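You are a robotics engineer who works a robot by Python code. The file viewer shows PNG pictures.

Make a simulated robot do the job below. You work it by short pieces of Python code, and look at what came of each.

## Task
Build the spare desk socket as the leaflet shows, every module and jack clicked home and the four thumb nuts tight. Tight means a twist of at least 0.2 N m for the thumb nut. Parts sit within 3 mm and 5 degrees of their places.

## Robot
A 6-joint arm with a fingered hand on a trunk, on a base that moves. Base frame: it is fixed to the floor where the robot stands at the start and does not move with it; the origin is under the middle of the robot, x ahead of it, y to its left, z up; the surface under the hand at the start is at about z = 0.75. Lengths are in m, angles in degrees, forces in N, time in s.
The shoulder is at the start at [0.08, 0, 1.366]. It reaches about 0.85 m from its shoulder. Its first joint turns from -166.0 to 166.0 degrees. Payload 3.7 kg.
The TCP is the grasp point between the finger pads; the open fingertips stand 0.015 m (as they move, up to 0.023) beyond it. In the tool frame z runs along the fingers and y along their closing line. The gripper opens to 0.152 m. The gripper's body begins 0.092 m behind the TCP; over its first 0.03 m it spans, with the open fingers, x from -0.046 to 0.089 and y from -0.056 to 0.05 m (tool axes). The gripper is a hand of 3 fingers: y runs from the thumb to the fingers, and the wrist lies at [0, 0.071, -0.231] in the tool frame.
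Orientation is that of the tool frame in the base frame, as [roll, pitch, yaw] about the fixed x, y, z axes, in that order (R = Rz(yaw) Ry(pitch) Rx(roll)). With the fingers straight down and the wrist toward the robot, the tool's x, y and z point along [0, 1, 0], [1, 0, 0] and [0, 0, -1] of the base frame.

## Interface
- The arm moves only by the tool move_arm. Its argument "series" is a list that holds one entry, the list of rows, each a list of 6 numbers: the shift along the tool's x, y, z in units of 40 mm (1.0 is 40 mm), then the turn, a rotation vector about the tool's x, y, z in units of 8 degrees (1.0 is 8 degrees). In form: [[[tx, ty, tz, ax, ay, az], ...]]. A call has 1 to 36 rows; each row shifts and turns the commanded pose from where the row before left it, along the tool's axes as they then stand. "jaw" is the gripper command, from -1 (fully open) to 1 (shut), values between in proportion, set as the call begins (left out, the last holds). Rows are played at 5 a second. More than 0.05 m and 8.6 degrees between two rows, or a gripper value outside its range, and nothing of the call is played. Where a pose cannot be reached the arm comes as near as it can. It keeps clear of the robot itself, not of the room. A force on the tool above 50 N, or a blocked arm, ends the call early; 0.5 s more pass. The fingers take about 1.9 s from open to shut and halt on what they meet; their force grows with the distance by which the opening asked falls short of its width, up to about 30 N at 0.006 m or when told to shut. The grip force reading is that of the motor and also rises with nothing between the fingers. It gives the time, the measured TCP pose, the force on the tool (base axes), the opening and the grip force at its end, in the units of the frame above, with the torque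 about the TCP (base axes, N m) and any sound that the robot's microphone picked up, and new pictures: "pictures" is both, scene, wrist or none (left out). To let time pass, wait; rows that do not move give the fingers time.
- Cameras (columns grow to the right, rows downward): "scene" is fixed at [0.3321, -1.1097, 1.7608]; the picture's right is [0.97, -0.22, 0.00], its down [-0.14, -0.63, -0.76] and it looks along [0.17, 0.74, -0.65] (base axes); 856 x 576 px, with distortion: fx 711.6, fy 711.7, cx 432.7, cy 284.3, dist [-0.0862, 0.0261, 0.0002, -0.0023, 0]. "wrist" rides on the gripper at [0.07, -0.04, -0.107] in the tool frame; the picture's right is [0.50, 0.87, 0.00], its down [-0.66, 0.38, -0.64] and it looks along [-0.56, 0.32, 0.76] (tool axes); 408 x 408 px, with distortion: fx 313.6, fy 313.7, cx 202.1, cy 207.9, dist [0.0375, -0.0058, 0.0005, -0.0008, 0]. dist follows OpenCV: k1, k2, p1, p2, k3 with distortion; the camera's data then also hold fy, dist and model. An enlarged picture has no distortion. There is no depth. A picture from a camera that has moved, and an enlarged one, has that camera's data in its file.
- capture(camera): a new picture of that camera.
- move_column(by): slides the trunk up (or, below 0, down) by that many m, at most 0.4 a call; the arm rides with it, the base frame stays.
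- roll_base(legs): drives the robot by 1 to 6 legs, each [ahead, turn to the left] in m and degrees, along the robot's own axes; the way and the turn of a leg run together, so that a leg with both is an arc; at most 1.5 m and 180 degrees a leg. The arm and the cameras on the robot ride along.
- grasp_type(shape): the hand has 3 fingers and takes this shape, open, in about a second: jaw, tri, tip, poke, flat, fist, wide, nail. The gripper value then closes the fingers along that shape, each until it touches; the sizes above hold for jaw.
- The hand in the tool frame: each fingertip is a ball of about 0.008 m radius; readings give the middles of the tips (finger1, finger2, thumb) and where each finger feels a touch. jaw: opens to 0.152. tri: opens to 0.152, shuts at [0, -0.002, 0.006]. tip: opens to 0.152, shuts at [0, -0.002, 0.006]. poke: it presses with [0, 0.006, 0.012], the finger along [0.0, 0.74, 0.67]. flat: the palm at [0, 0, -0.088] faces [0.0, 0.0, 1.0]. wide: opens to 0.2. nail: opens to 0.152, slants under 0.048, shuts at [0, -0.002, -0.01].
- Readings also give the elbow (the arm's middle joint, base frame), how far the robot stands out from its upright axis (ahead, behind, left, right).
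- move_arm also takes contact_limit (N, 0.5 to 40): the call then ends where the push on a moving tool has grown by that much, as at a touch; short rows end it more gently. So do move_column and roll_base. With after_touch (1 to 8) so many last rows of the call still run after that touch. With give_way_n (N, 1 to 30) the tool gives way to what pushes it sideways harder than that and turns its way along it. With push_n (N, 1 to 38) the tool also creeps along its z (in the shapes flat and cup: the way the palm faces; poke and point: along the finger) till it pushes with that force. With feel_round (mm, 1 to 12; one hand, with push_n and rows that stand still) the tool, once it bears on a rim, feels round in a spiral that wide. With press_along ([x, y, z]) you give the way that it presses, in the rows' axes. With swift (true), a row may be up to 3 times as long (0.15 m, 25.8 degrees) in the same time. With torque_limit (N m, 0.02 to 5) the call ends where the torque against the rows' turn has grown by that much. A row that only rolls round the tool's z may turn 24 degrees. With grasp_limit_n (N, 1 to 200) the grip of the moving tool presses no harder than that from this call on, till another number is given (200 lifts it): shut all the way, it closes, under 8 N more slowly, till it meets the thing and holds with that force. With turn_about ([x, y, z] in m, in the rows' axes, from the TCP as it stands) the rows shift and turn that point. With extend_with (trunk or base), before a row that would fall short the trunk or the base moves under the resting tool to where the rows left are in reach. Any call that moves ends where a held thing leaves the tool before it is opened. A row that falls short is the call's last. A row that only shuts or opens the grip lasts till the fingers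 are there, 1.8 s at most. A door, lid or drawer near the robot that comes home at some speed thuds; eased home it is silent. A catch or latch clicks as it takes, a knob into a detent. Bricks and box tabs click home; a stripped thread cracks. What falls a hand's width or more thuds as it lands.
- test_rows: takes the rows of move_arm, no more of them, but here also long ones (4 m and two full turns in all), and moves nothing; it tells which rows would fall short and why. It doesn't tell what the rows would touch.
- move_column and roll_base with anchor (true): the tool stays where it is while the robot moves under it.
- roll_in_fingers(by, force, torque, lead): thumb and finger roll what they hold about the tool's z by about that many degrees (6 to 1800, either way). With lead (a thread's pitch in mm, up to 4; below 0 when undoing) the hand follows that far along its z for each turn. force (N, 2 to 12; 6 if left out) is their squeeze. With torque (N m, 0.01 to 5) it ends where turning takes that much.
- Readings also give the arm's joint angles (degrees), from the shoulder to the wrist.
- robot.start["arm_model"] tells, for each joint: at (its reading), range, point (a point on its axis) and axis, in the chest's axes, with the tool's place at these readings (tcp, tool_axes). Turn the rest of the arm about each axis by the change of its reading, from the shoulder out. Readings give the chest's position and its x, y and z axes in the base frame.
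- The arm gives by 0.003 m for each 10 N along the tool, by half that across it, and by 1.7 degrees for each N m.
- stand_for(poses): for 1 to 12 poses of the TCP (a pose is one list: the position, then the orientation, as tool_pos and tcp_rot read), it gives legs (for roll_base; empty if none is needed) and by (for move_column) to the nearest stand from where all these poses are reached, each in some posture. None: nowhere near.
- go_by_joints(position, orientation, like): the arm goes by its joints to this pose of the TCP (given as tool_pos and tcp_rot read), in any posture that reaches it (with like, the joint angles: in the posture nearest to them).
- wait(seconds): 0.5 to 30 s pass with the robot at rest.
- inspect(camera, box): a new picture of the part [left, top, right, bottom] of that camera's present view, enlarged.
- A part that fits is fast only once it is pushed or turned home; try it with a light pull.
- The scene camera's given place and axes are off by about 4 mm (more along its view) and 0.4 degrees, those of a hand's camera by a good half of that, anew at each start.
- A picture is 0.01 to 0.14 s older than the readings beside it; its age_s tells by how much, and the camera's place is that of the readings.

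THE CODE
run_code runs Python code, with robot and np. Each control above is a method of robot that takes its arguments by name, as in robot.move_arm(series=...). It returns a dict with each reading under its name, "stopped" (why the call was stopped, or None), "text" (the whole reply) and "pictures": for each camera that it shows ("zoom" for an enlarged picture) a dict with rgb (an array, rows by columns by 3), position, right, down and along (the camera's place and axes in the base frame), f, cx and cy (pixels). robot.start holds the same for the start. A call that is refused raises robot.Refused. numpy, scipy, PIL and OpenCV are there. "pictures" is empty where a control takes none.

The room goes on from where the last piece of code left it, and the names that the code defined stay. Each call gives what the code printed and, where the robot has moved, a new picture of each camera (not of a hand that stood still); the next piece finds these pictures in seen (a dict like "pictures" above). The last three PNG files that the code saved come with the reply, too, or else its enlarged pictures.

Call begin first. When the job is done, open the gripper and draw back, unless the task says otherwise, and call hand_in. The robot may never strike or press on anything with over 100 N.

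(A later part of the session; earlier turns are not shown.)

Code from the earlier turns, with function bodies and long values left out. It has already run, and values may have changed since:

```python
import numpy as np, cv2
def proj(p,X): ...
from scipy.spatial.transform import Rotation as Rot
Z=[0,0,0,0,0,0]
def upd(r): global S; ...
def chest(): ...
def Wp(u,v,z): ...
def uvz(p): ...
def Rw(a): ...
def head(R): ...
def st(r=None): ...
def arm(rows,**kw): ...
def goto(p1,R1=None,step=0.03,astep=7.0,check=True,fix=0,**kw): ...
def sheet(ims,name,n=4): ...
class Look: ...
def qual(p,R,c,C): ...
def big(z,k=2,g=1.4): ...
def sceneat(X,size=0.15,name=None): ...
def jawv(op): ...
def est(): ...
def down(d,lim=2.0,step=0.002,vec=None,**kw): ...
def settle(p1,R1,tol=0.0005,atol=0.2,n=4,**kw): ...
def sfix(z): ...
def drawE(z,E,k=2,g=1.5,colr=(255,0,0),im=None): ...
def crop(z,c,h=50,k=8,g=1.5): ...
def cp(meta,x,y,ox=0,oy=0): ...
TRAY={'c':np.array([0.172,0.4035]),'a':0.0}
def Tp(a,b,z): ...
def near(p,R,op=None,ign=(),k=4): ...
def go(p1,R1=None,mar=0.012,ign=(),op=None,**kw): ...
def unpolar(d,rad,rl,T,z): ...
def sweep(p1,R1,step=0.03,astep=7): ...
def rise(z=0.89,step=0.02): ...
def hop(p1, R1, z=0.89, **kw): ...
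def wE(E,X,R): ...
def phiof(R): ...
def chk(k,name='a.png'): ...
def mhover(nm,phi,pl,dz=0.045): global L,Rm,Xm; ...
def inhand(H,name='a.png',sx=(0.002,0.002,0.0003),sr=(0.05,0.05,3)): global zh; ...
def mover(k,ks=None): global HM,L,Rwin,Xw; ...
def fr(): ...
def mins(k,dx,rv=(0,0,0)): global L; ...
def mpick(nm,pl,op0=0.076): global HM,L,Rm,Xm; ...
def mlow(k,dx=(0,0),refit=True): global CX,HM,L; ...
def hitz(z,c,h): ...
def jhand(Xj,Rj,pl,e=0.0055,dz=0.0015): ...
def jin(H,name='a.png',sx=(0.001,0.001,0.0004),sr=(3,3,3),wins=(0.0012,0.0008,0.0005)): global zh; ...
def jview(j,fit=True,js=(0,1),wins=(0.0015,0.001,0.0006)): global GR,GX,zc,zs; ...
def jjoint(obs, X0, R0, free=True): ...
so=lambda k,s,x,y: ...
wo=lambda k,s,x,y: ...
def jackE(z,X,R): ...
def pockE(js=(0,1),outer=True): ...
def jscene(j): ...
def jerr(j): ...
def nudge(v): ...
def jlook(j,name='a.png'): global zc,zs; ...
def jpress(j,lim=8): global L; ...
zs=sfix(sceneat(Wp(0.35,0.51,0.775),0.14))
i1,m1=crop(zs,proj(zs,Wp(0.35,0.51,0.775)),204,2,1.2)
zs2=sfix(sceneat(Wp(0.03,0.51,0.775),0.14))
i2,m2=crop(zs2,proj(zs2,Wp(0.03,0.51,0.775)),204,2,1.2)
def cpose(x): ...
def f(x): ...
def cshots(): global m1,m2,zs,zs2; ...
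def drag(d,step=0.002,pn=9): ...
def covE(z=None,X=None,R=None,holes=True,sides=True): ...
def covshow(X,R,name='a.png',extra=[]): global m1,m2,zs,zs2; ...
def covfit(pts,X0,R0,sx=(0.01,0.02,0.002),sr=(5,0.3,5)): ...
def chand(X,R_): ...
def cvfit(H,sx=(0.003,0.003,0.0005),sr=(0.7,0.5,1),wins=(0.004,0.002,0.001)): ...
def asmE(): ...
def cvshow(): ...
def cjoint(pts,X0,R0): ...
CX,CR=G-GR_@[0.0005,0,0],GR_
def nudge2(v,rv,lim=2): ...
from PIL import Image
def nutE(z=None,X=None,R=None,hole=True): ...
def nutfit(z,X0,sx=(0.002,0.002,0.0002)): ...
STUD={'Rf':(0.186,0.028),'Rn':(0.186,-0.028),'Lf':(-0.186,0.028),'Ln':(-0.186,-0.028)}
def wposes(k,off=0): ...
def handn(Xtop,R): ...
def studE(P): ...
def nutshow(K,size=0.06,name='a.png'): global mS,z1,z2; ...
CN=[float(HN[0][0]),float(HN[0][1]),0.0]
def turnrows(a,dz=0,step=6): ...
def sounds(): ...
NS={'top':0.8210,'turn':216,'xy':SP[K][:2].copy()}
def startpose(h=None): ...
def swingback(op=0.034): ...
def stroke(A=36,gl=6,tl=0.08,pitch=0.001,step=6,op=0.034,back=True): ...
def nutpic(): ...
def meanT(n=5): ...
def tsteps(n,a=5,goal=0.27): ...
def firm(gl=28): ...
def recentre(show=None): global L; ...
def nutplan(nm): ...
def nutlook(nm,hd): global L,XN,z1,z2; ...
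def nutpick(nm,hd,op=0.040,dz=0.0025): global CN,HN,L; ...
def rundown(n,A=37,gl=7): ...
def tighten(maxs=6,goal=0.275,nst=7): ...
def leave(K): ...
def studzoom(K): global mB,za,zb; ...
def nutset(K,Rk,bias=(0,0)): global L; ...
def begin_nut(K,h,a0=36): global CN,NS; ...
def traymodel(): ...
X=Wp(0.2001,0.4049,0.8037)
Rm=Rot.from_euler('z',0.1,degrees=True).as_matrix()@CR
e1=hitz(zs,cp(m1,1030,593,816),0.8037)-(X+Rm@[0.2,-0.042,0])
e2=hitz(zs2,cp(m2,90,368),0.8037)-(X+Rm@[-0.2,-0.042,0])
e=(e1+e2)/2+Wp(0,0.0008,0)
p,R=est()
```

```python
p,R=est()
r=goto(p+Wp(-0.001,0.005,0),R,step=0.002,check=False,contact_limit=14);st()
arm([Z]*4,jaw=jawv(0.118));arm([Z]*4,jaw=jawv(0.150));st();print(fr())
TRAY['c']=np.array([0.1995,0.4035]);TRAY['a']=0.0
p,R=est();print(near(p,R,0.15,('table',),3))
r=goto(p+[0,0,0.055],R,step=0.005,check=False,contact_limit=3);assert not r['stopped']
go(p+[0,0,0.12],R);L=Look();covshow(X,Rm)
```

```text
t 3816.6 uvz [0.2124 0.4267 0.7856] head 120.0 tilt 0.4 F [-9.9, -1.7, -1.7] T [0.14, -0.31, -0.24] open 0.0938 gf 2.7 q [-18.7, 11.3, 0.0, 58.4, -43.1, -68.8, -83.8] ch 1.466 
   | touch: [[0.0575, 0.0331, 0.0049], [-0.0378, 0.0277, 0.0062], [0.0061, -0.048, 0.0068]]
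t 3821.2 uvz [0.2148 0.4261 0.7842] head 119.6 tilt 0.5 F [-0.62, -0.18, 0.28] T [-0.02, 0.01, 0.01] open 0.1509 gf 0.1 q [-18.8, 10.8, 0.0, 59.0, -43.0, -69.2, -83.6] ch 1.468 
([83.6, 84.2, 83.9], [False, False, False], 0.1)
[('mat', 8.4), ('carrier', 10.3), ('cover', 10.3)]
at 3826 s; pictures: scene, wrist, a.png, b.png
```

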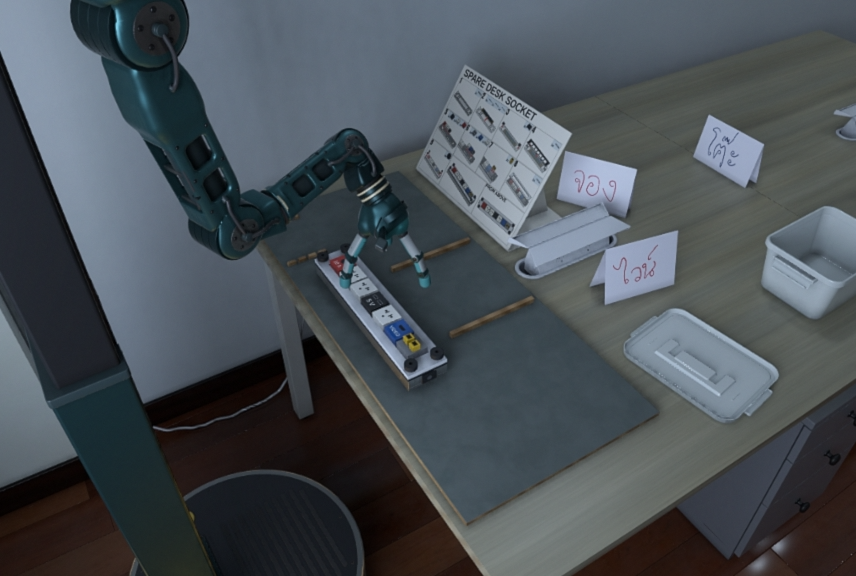

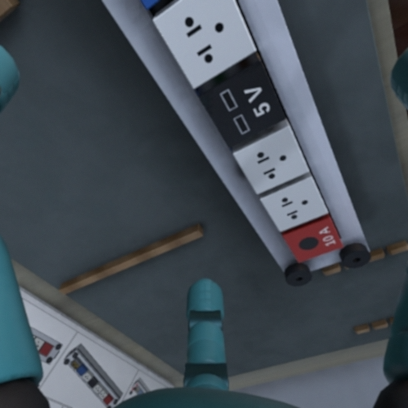

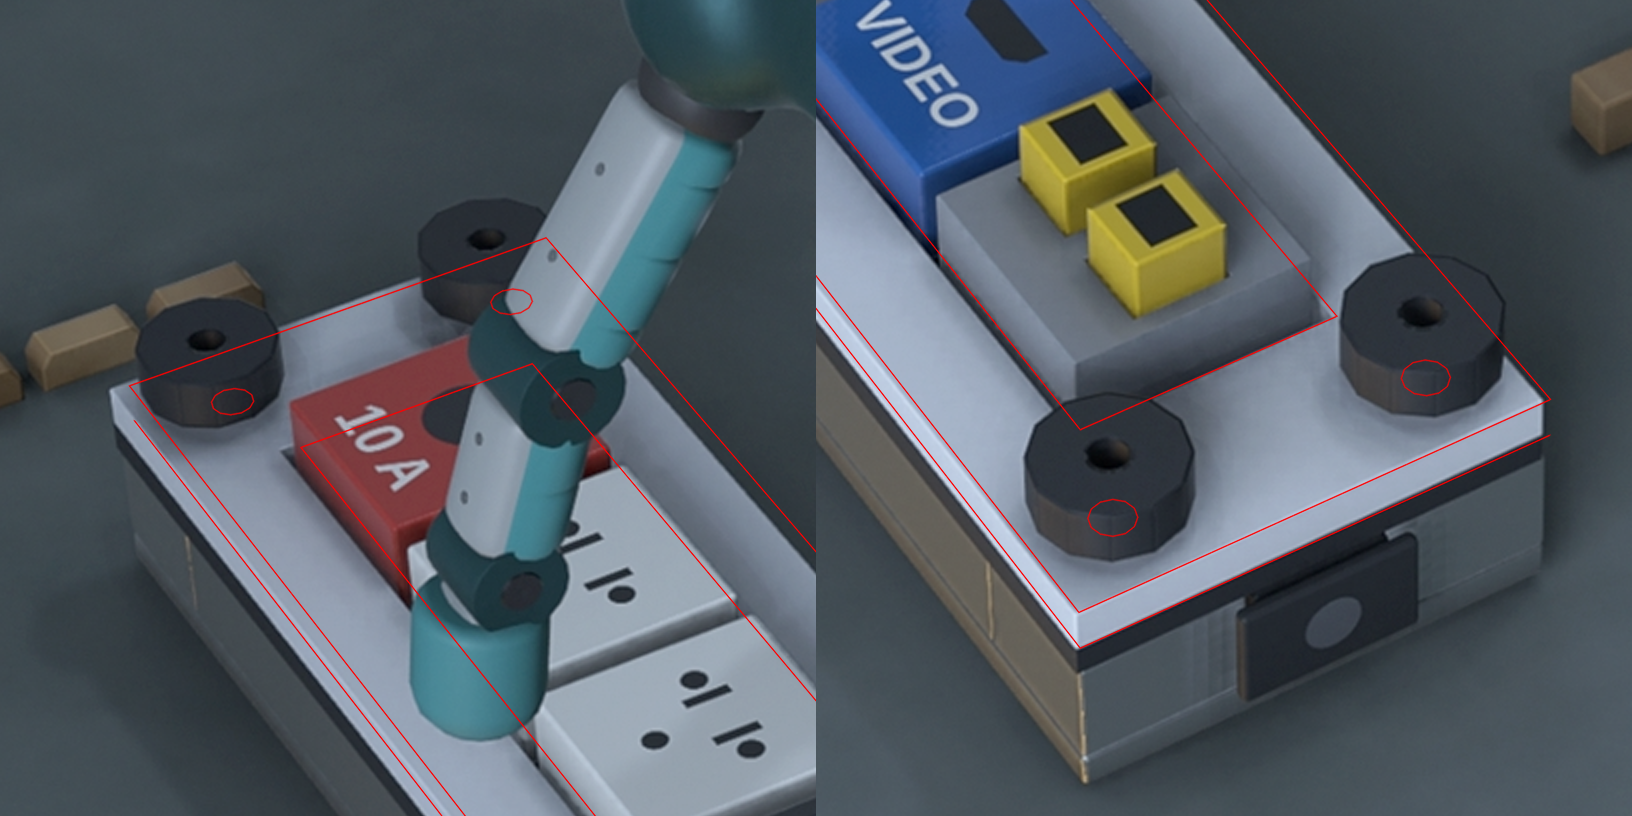

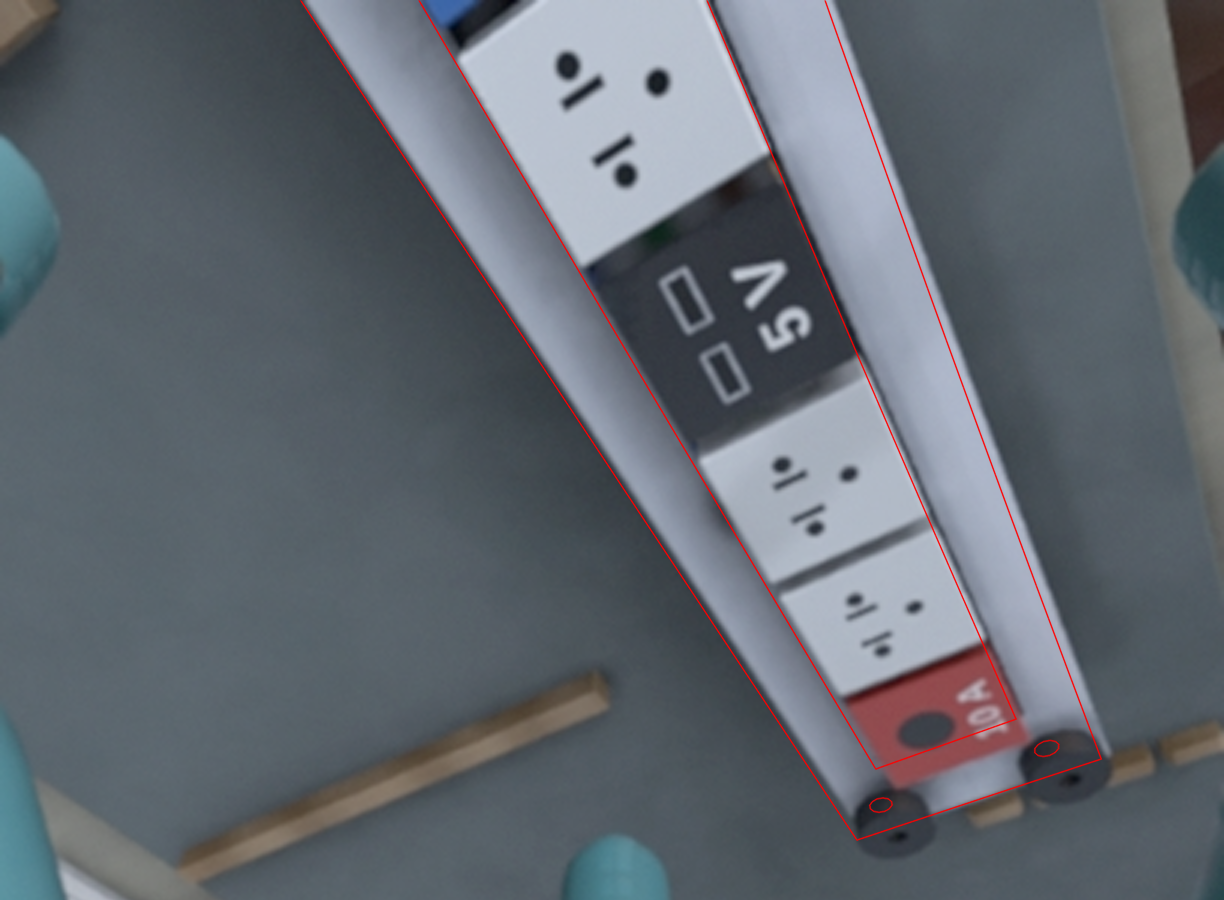

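```python
TRAY['c']=np.array([0.1998,0.4036]);TRAY['a']=0.3
r=upd(robot.grasp_type(shape='tip'));arm([Z]*3,jaw=jawv(0.036))
def recheck(K,h,n=4):
    global NS,L
    X0=Tp(*STUD[K],0.8178);R=Rw(h)
    print('reach',[round(qual(X0+[0,0,dz],Rw(hh),*chest())[0]) for hh in(h,h-5*n) for dz in(0.002,0.06)])
    hop(X0,R,z=0.89);go(X0+[0,0,0.035],R,ign=('n'+K,));L=Look();z=L.at(X0,0.06);X,Rn_=nutfit(z,X0);X,Rn_=nutfit(z,X);print('nut vs model',np.round(uvz(X-X0)*1000,1))
    i0=drawE(z,wE(nutE(),X,Rn_),2,1.8);assert np.linalg.norm(X-X0)<0.003
    NS={'top':0.8178,'turn':0,'xy':X[:2],'h':h};p1,R1=startpose();settle(p1+[0,0,0.02],R1,tol=0.0008,n=3)
    r=down(0.02,lim=2.5,step=0.004);assert not r['stopped']
    recentre();firm(30);ims=[nutpic()]
    for i in range(n):
        r=arm(turnrows(5,0,2.5),turn_about=CN,torque_limit=0.33);s_=sounds();T,F=meanT(4);print('head %.1f'%head(est()[1]),T,F,s_)
        if T[2]>0.255 or s_:break
    ims.append(nutpic());sheet(ims,'a.png',2);Image.fromarray(i0).save('b.png')
recheck('Rn',78)
```

```text
reach [31, 21, 20, 9]
nut vs model [-1.4  1.6  0.1]
settle 2 err uvz mm [0.2 0.  0.4] rot [-0.01  0.29  0.1 ]
  nut moved [ 0.4 -0.8  0. ] hand off [-1.4 -0.4  3.1]
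grip ([17.6, 16.1, 19.0], [True, True, True], 20.7) (array([0.  , 0.03, 0.  ]), array([-1.36, -0.93,  0.03]))
head 73.5 [0.028 0.022 0.14 ] [-0.33 -0.06  0.18] []
head 68.6 [0.038 0.023 0.27 ] [2.31 1.04 0.18] []
at 3850 s; pictures: scene, wrist, a.png, b.png
```

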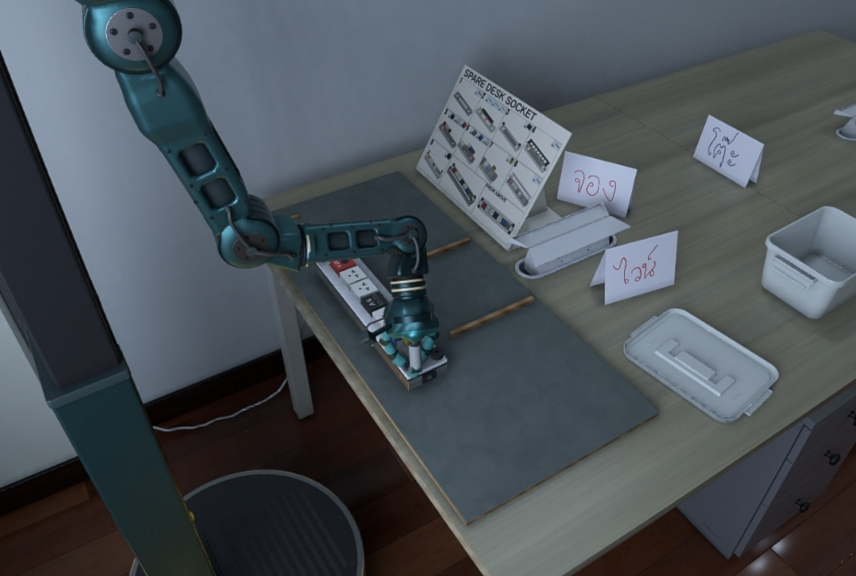

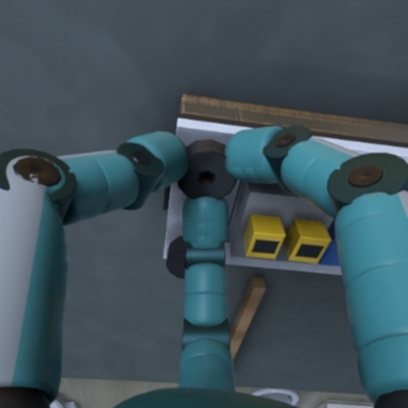

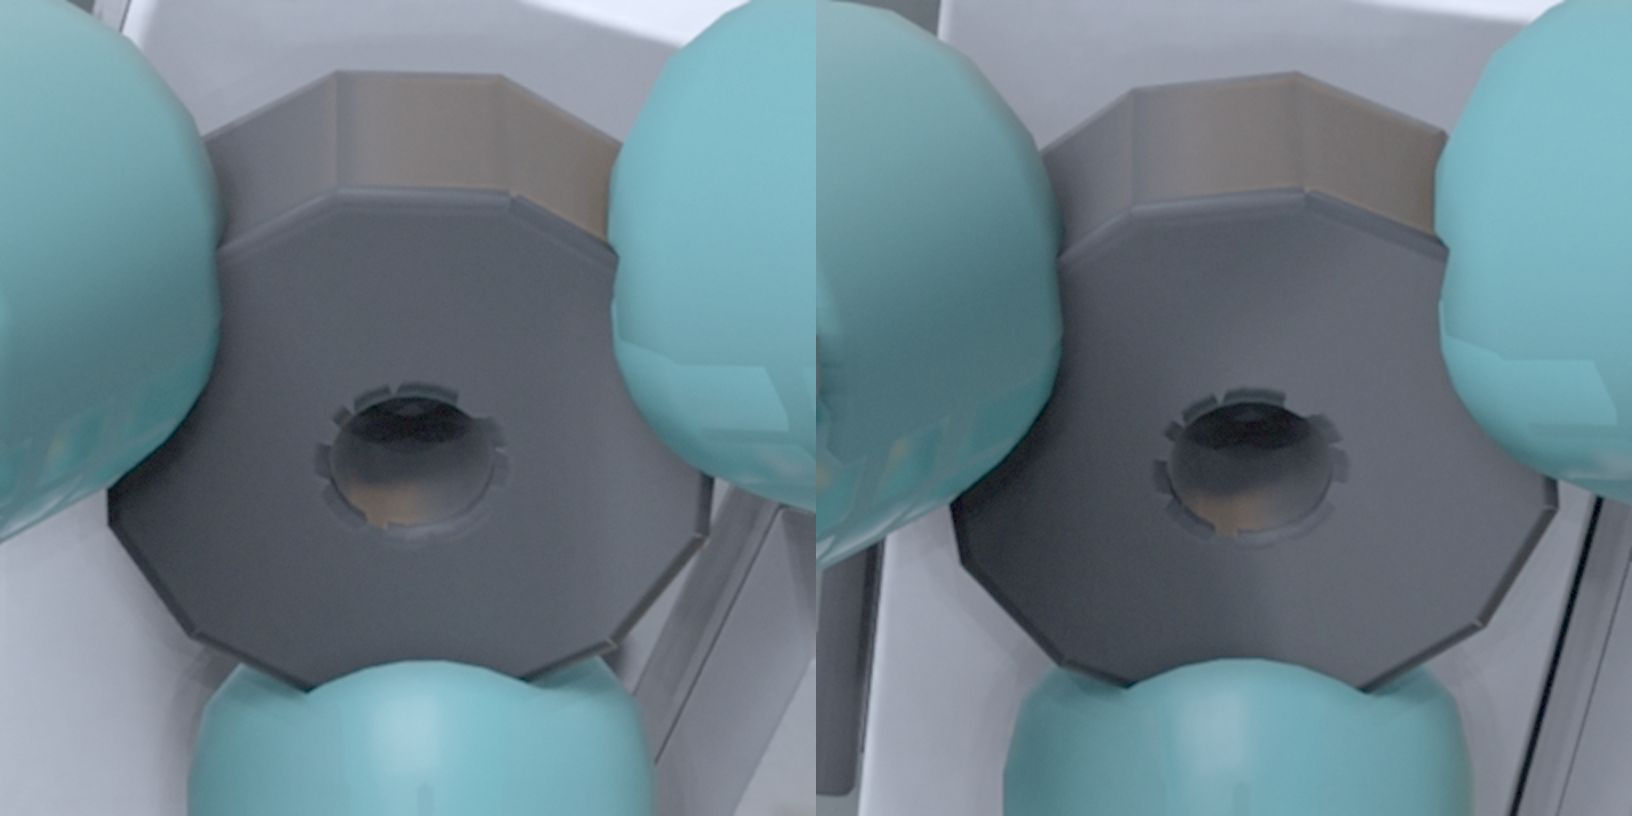

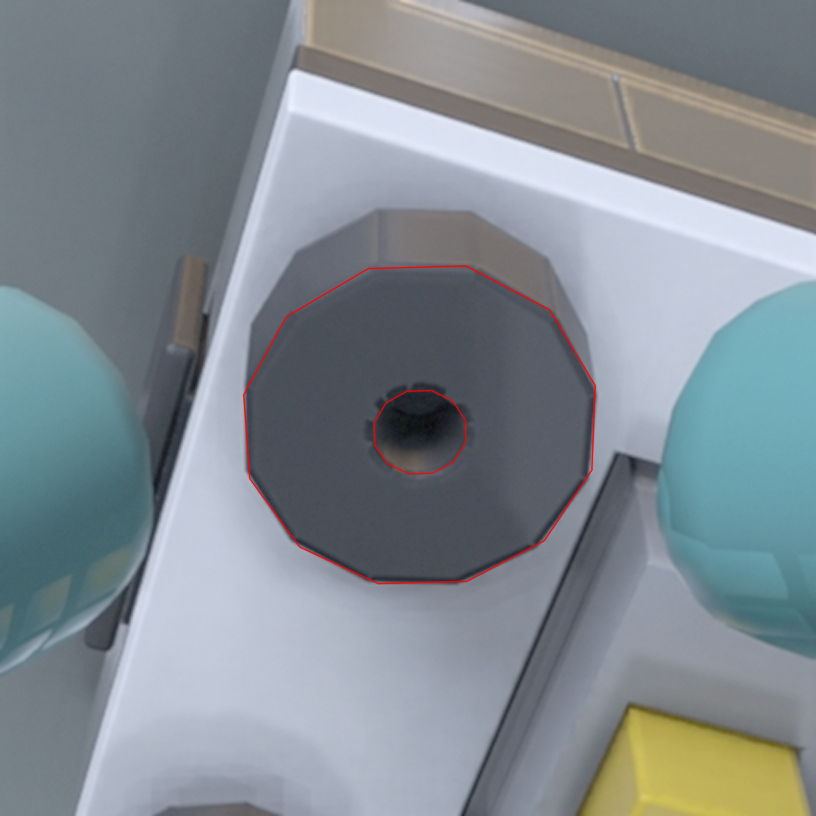

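```python
arm(turnrows(-3,0,2),turn_about=CN);leave('Rn')
rise(0.95);r=upd(robot.grasp_type(shape='jaw'))
# look from above along the assembly
sweep(*unpolar(0.36,-5,115,np.eye(3),1.0));L=Look()
Image.fromarray(big(L.w,3,1.4)).save('c.png')
sweep(*unpolar(0.36,55,130,np.eye(3),1.02));st()
zA=sfix(sceneat(Tp(0,0,0.80),0.30))
zL=sfix(sceneat(Tp(-0.13,0,0.80),0.14));zR=sfix(sceneat(Tp(0.13,0,0.80),0.14))
Image.fromarray(big(zA,2,1.4)[:,:1680]).save('b.png')
sheet([crop(zL,proj(zL,Tp(-0.15,0,0.80)),204,2,1.4)[0],crop(zR,proj(zR,Tp(0.16,0,0.80)),204,2,1.4)[0]],'a.png',2)
```

```text
([26.8, 25.5, 25.6], [False, False, False], 0.1) []
t 3863.5 uvz [-0.0271  0.2863  1.0195] head -174.5 tilt 0.4 F [0.3, -0.3, -0.1] T [0.03, -0.01, 0.01] open 0.1518 gf 0.1 q [-63.1, 7.6, 0.0, 116.3, -33.8, -98.7, -133.6] ch 1.465
at 3863 s; pictures: scene, wrist, c.png, b.png, a.png
```

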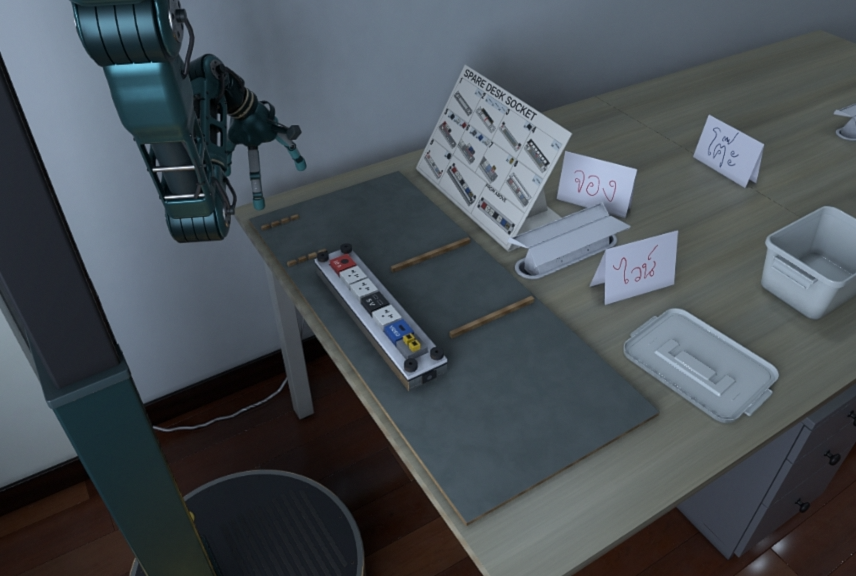

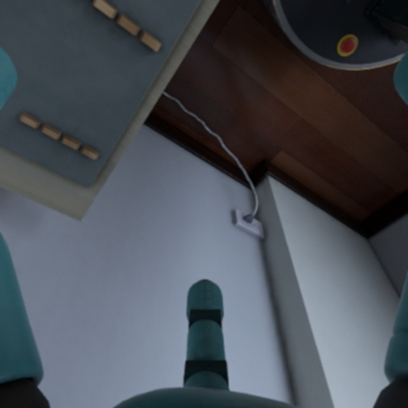

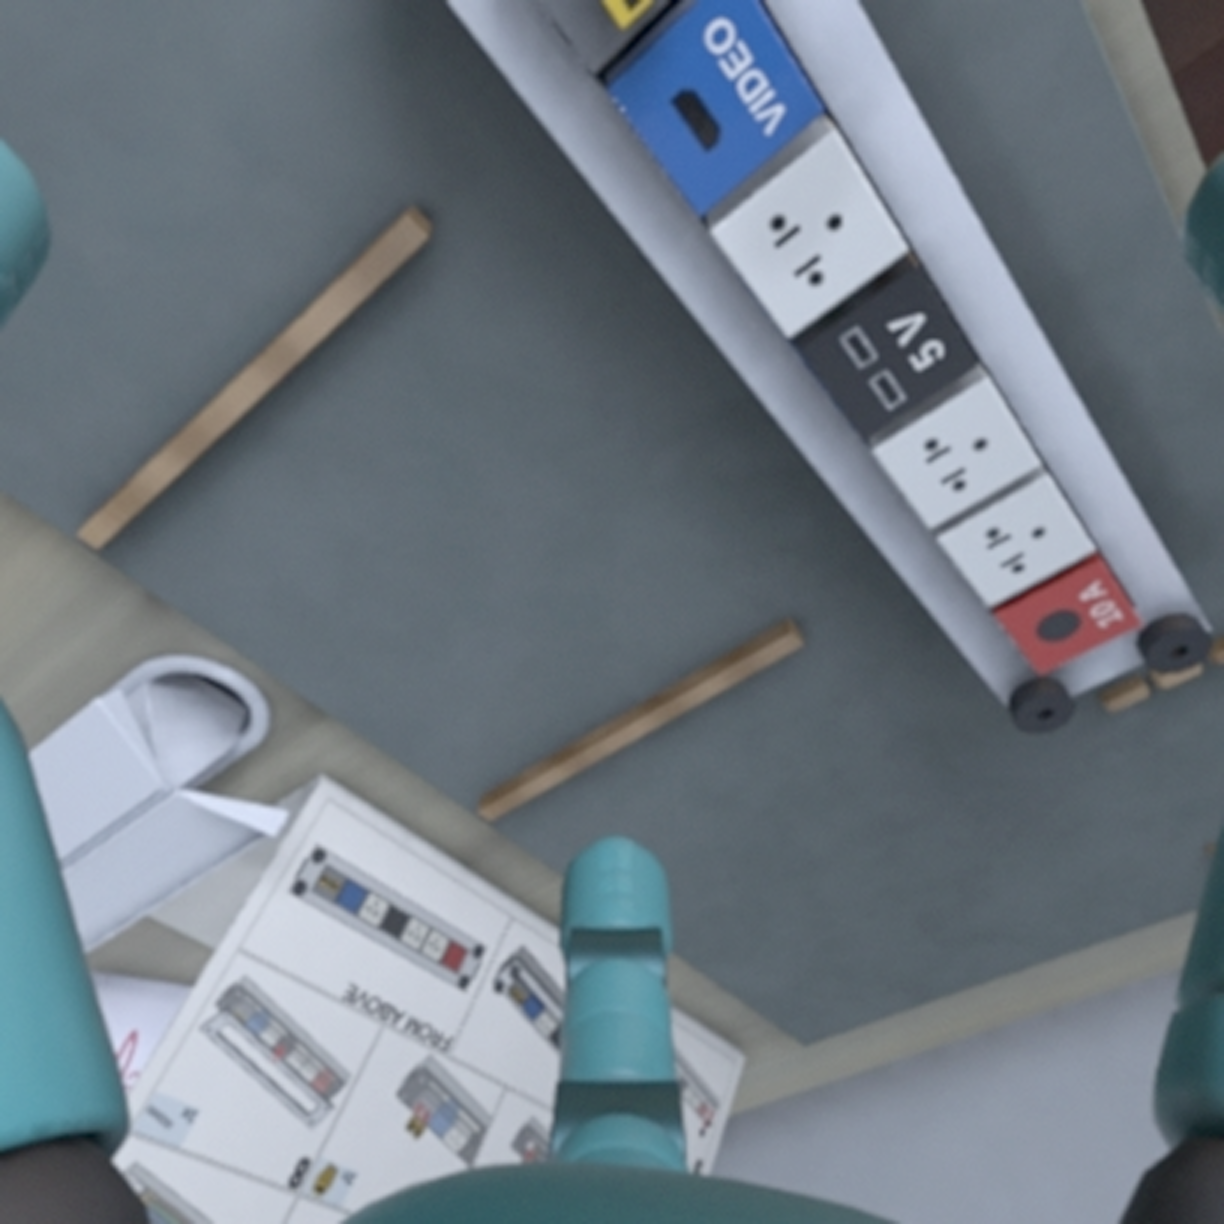

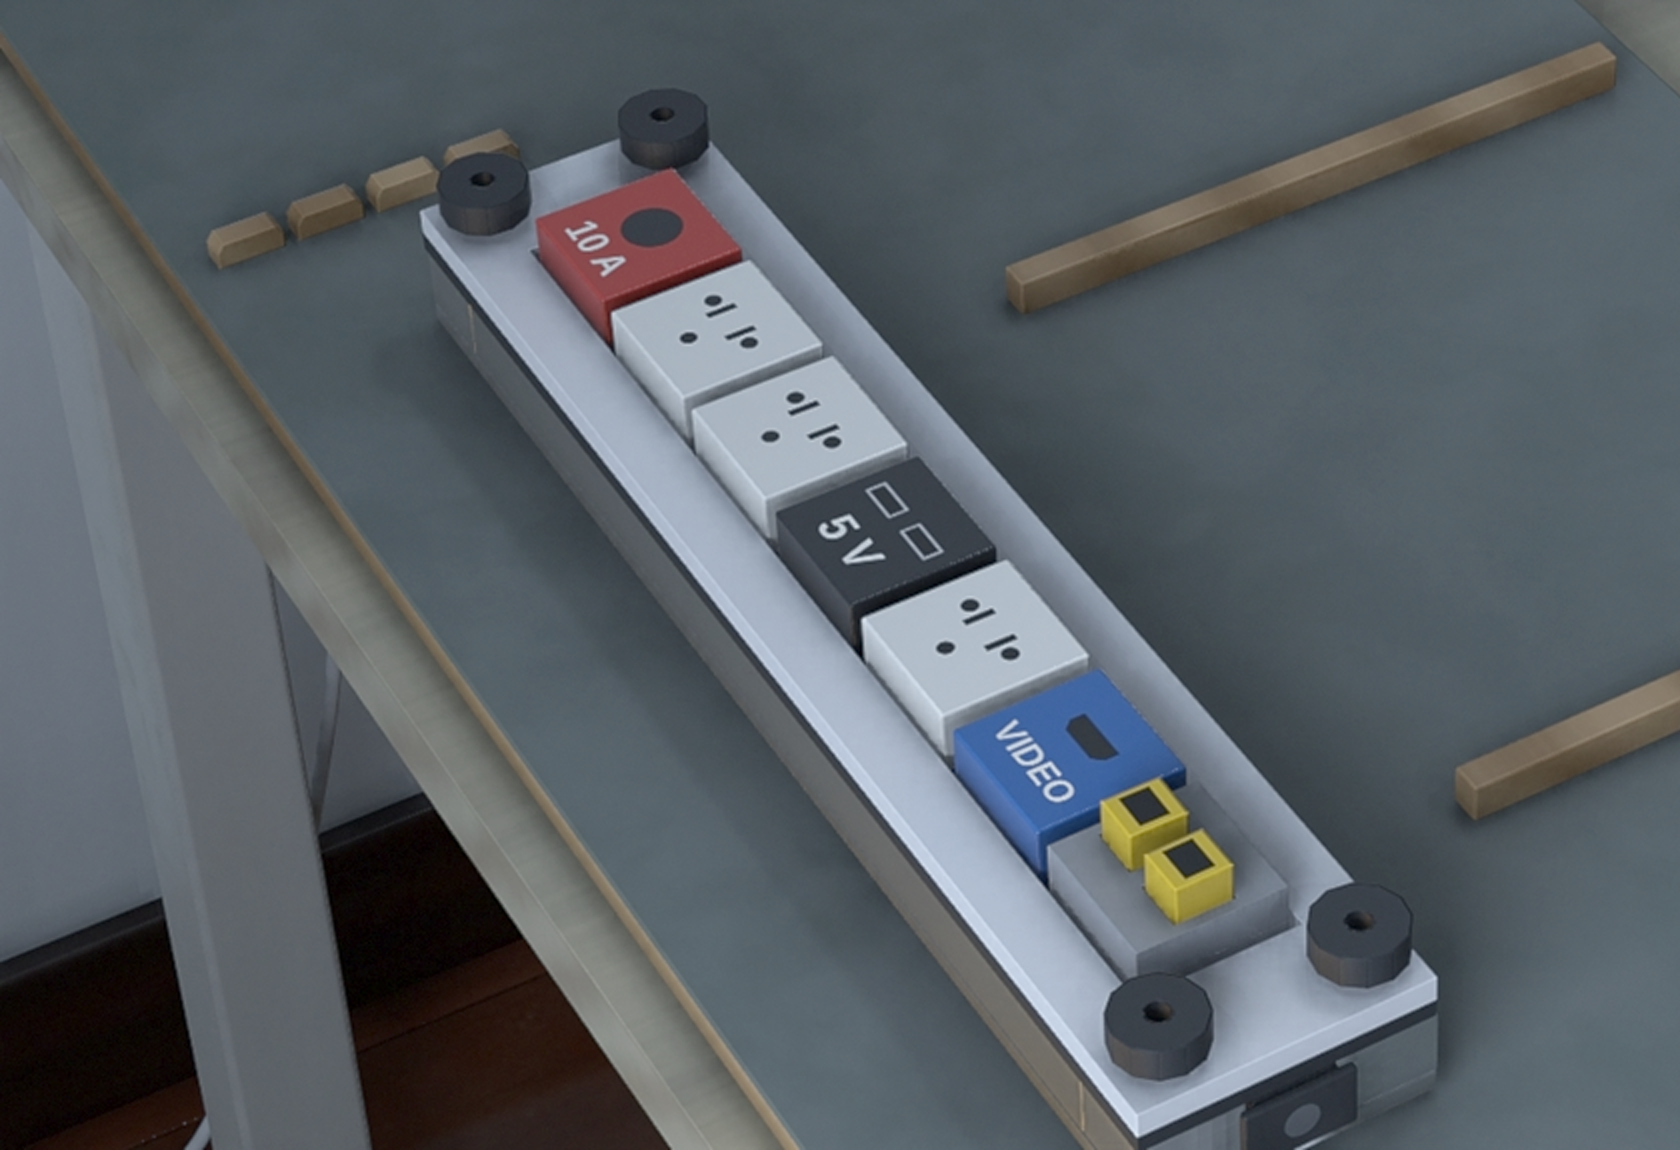

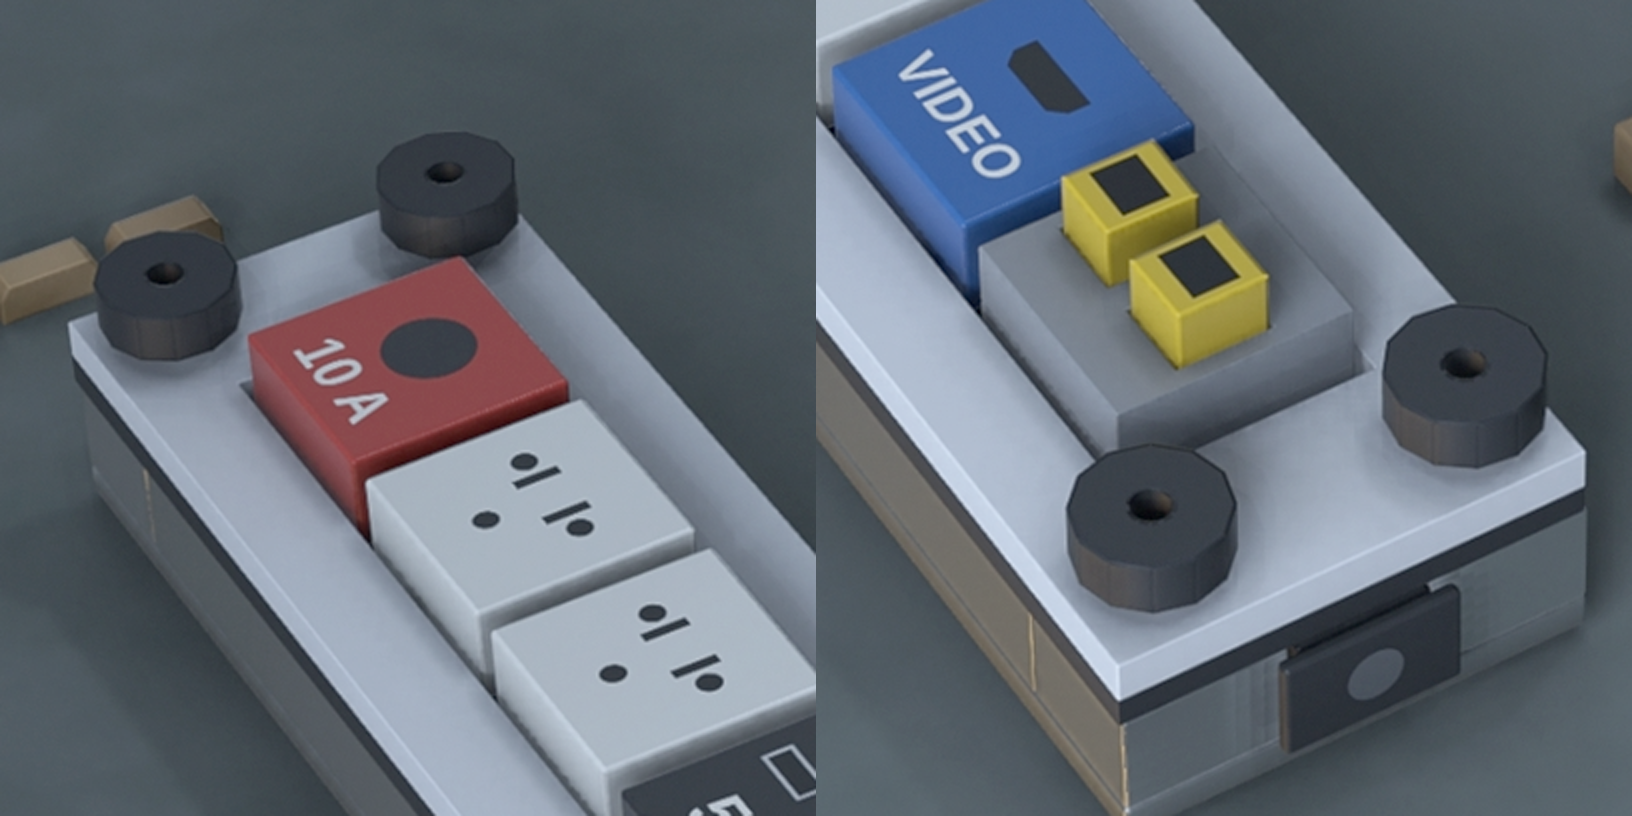

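Request:
hand_in()

```text
Handed in.
```

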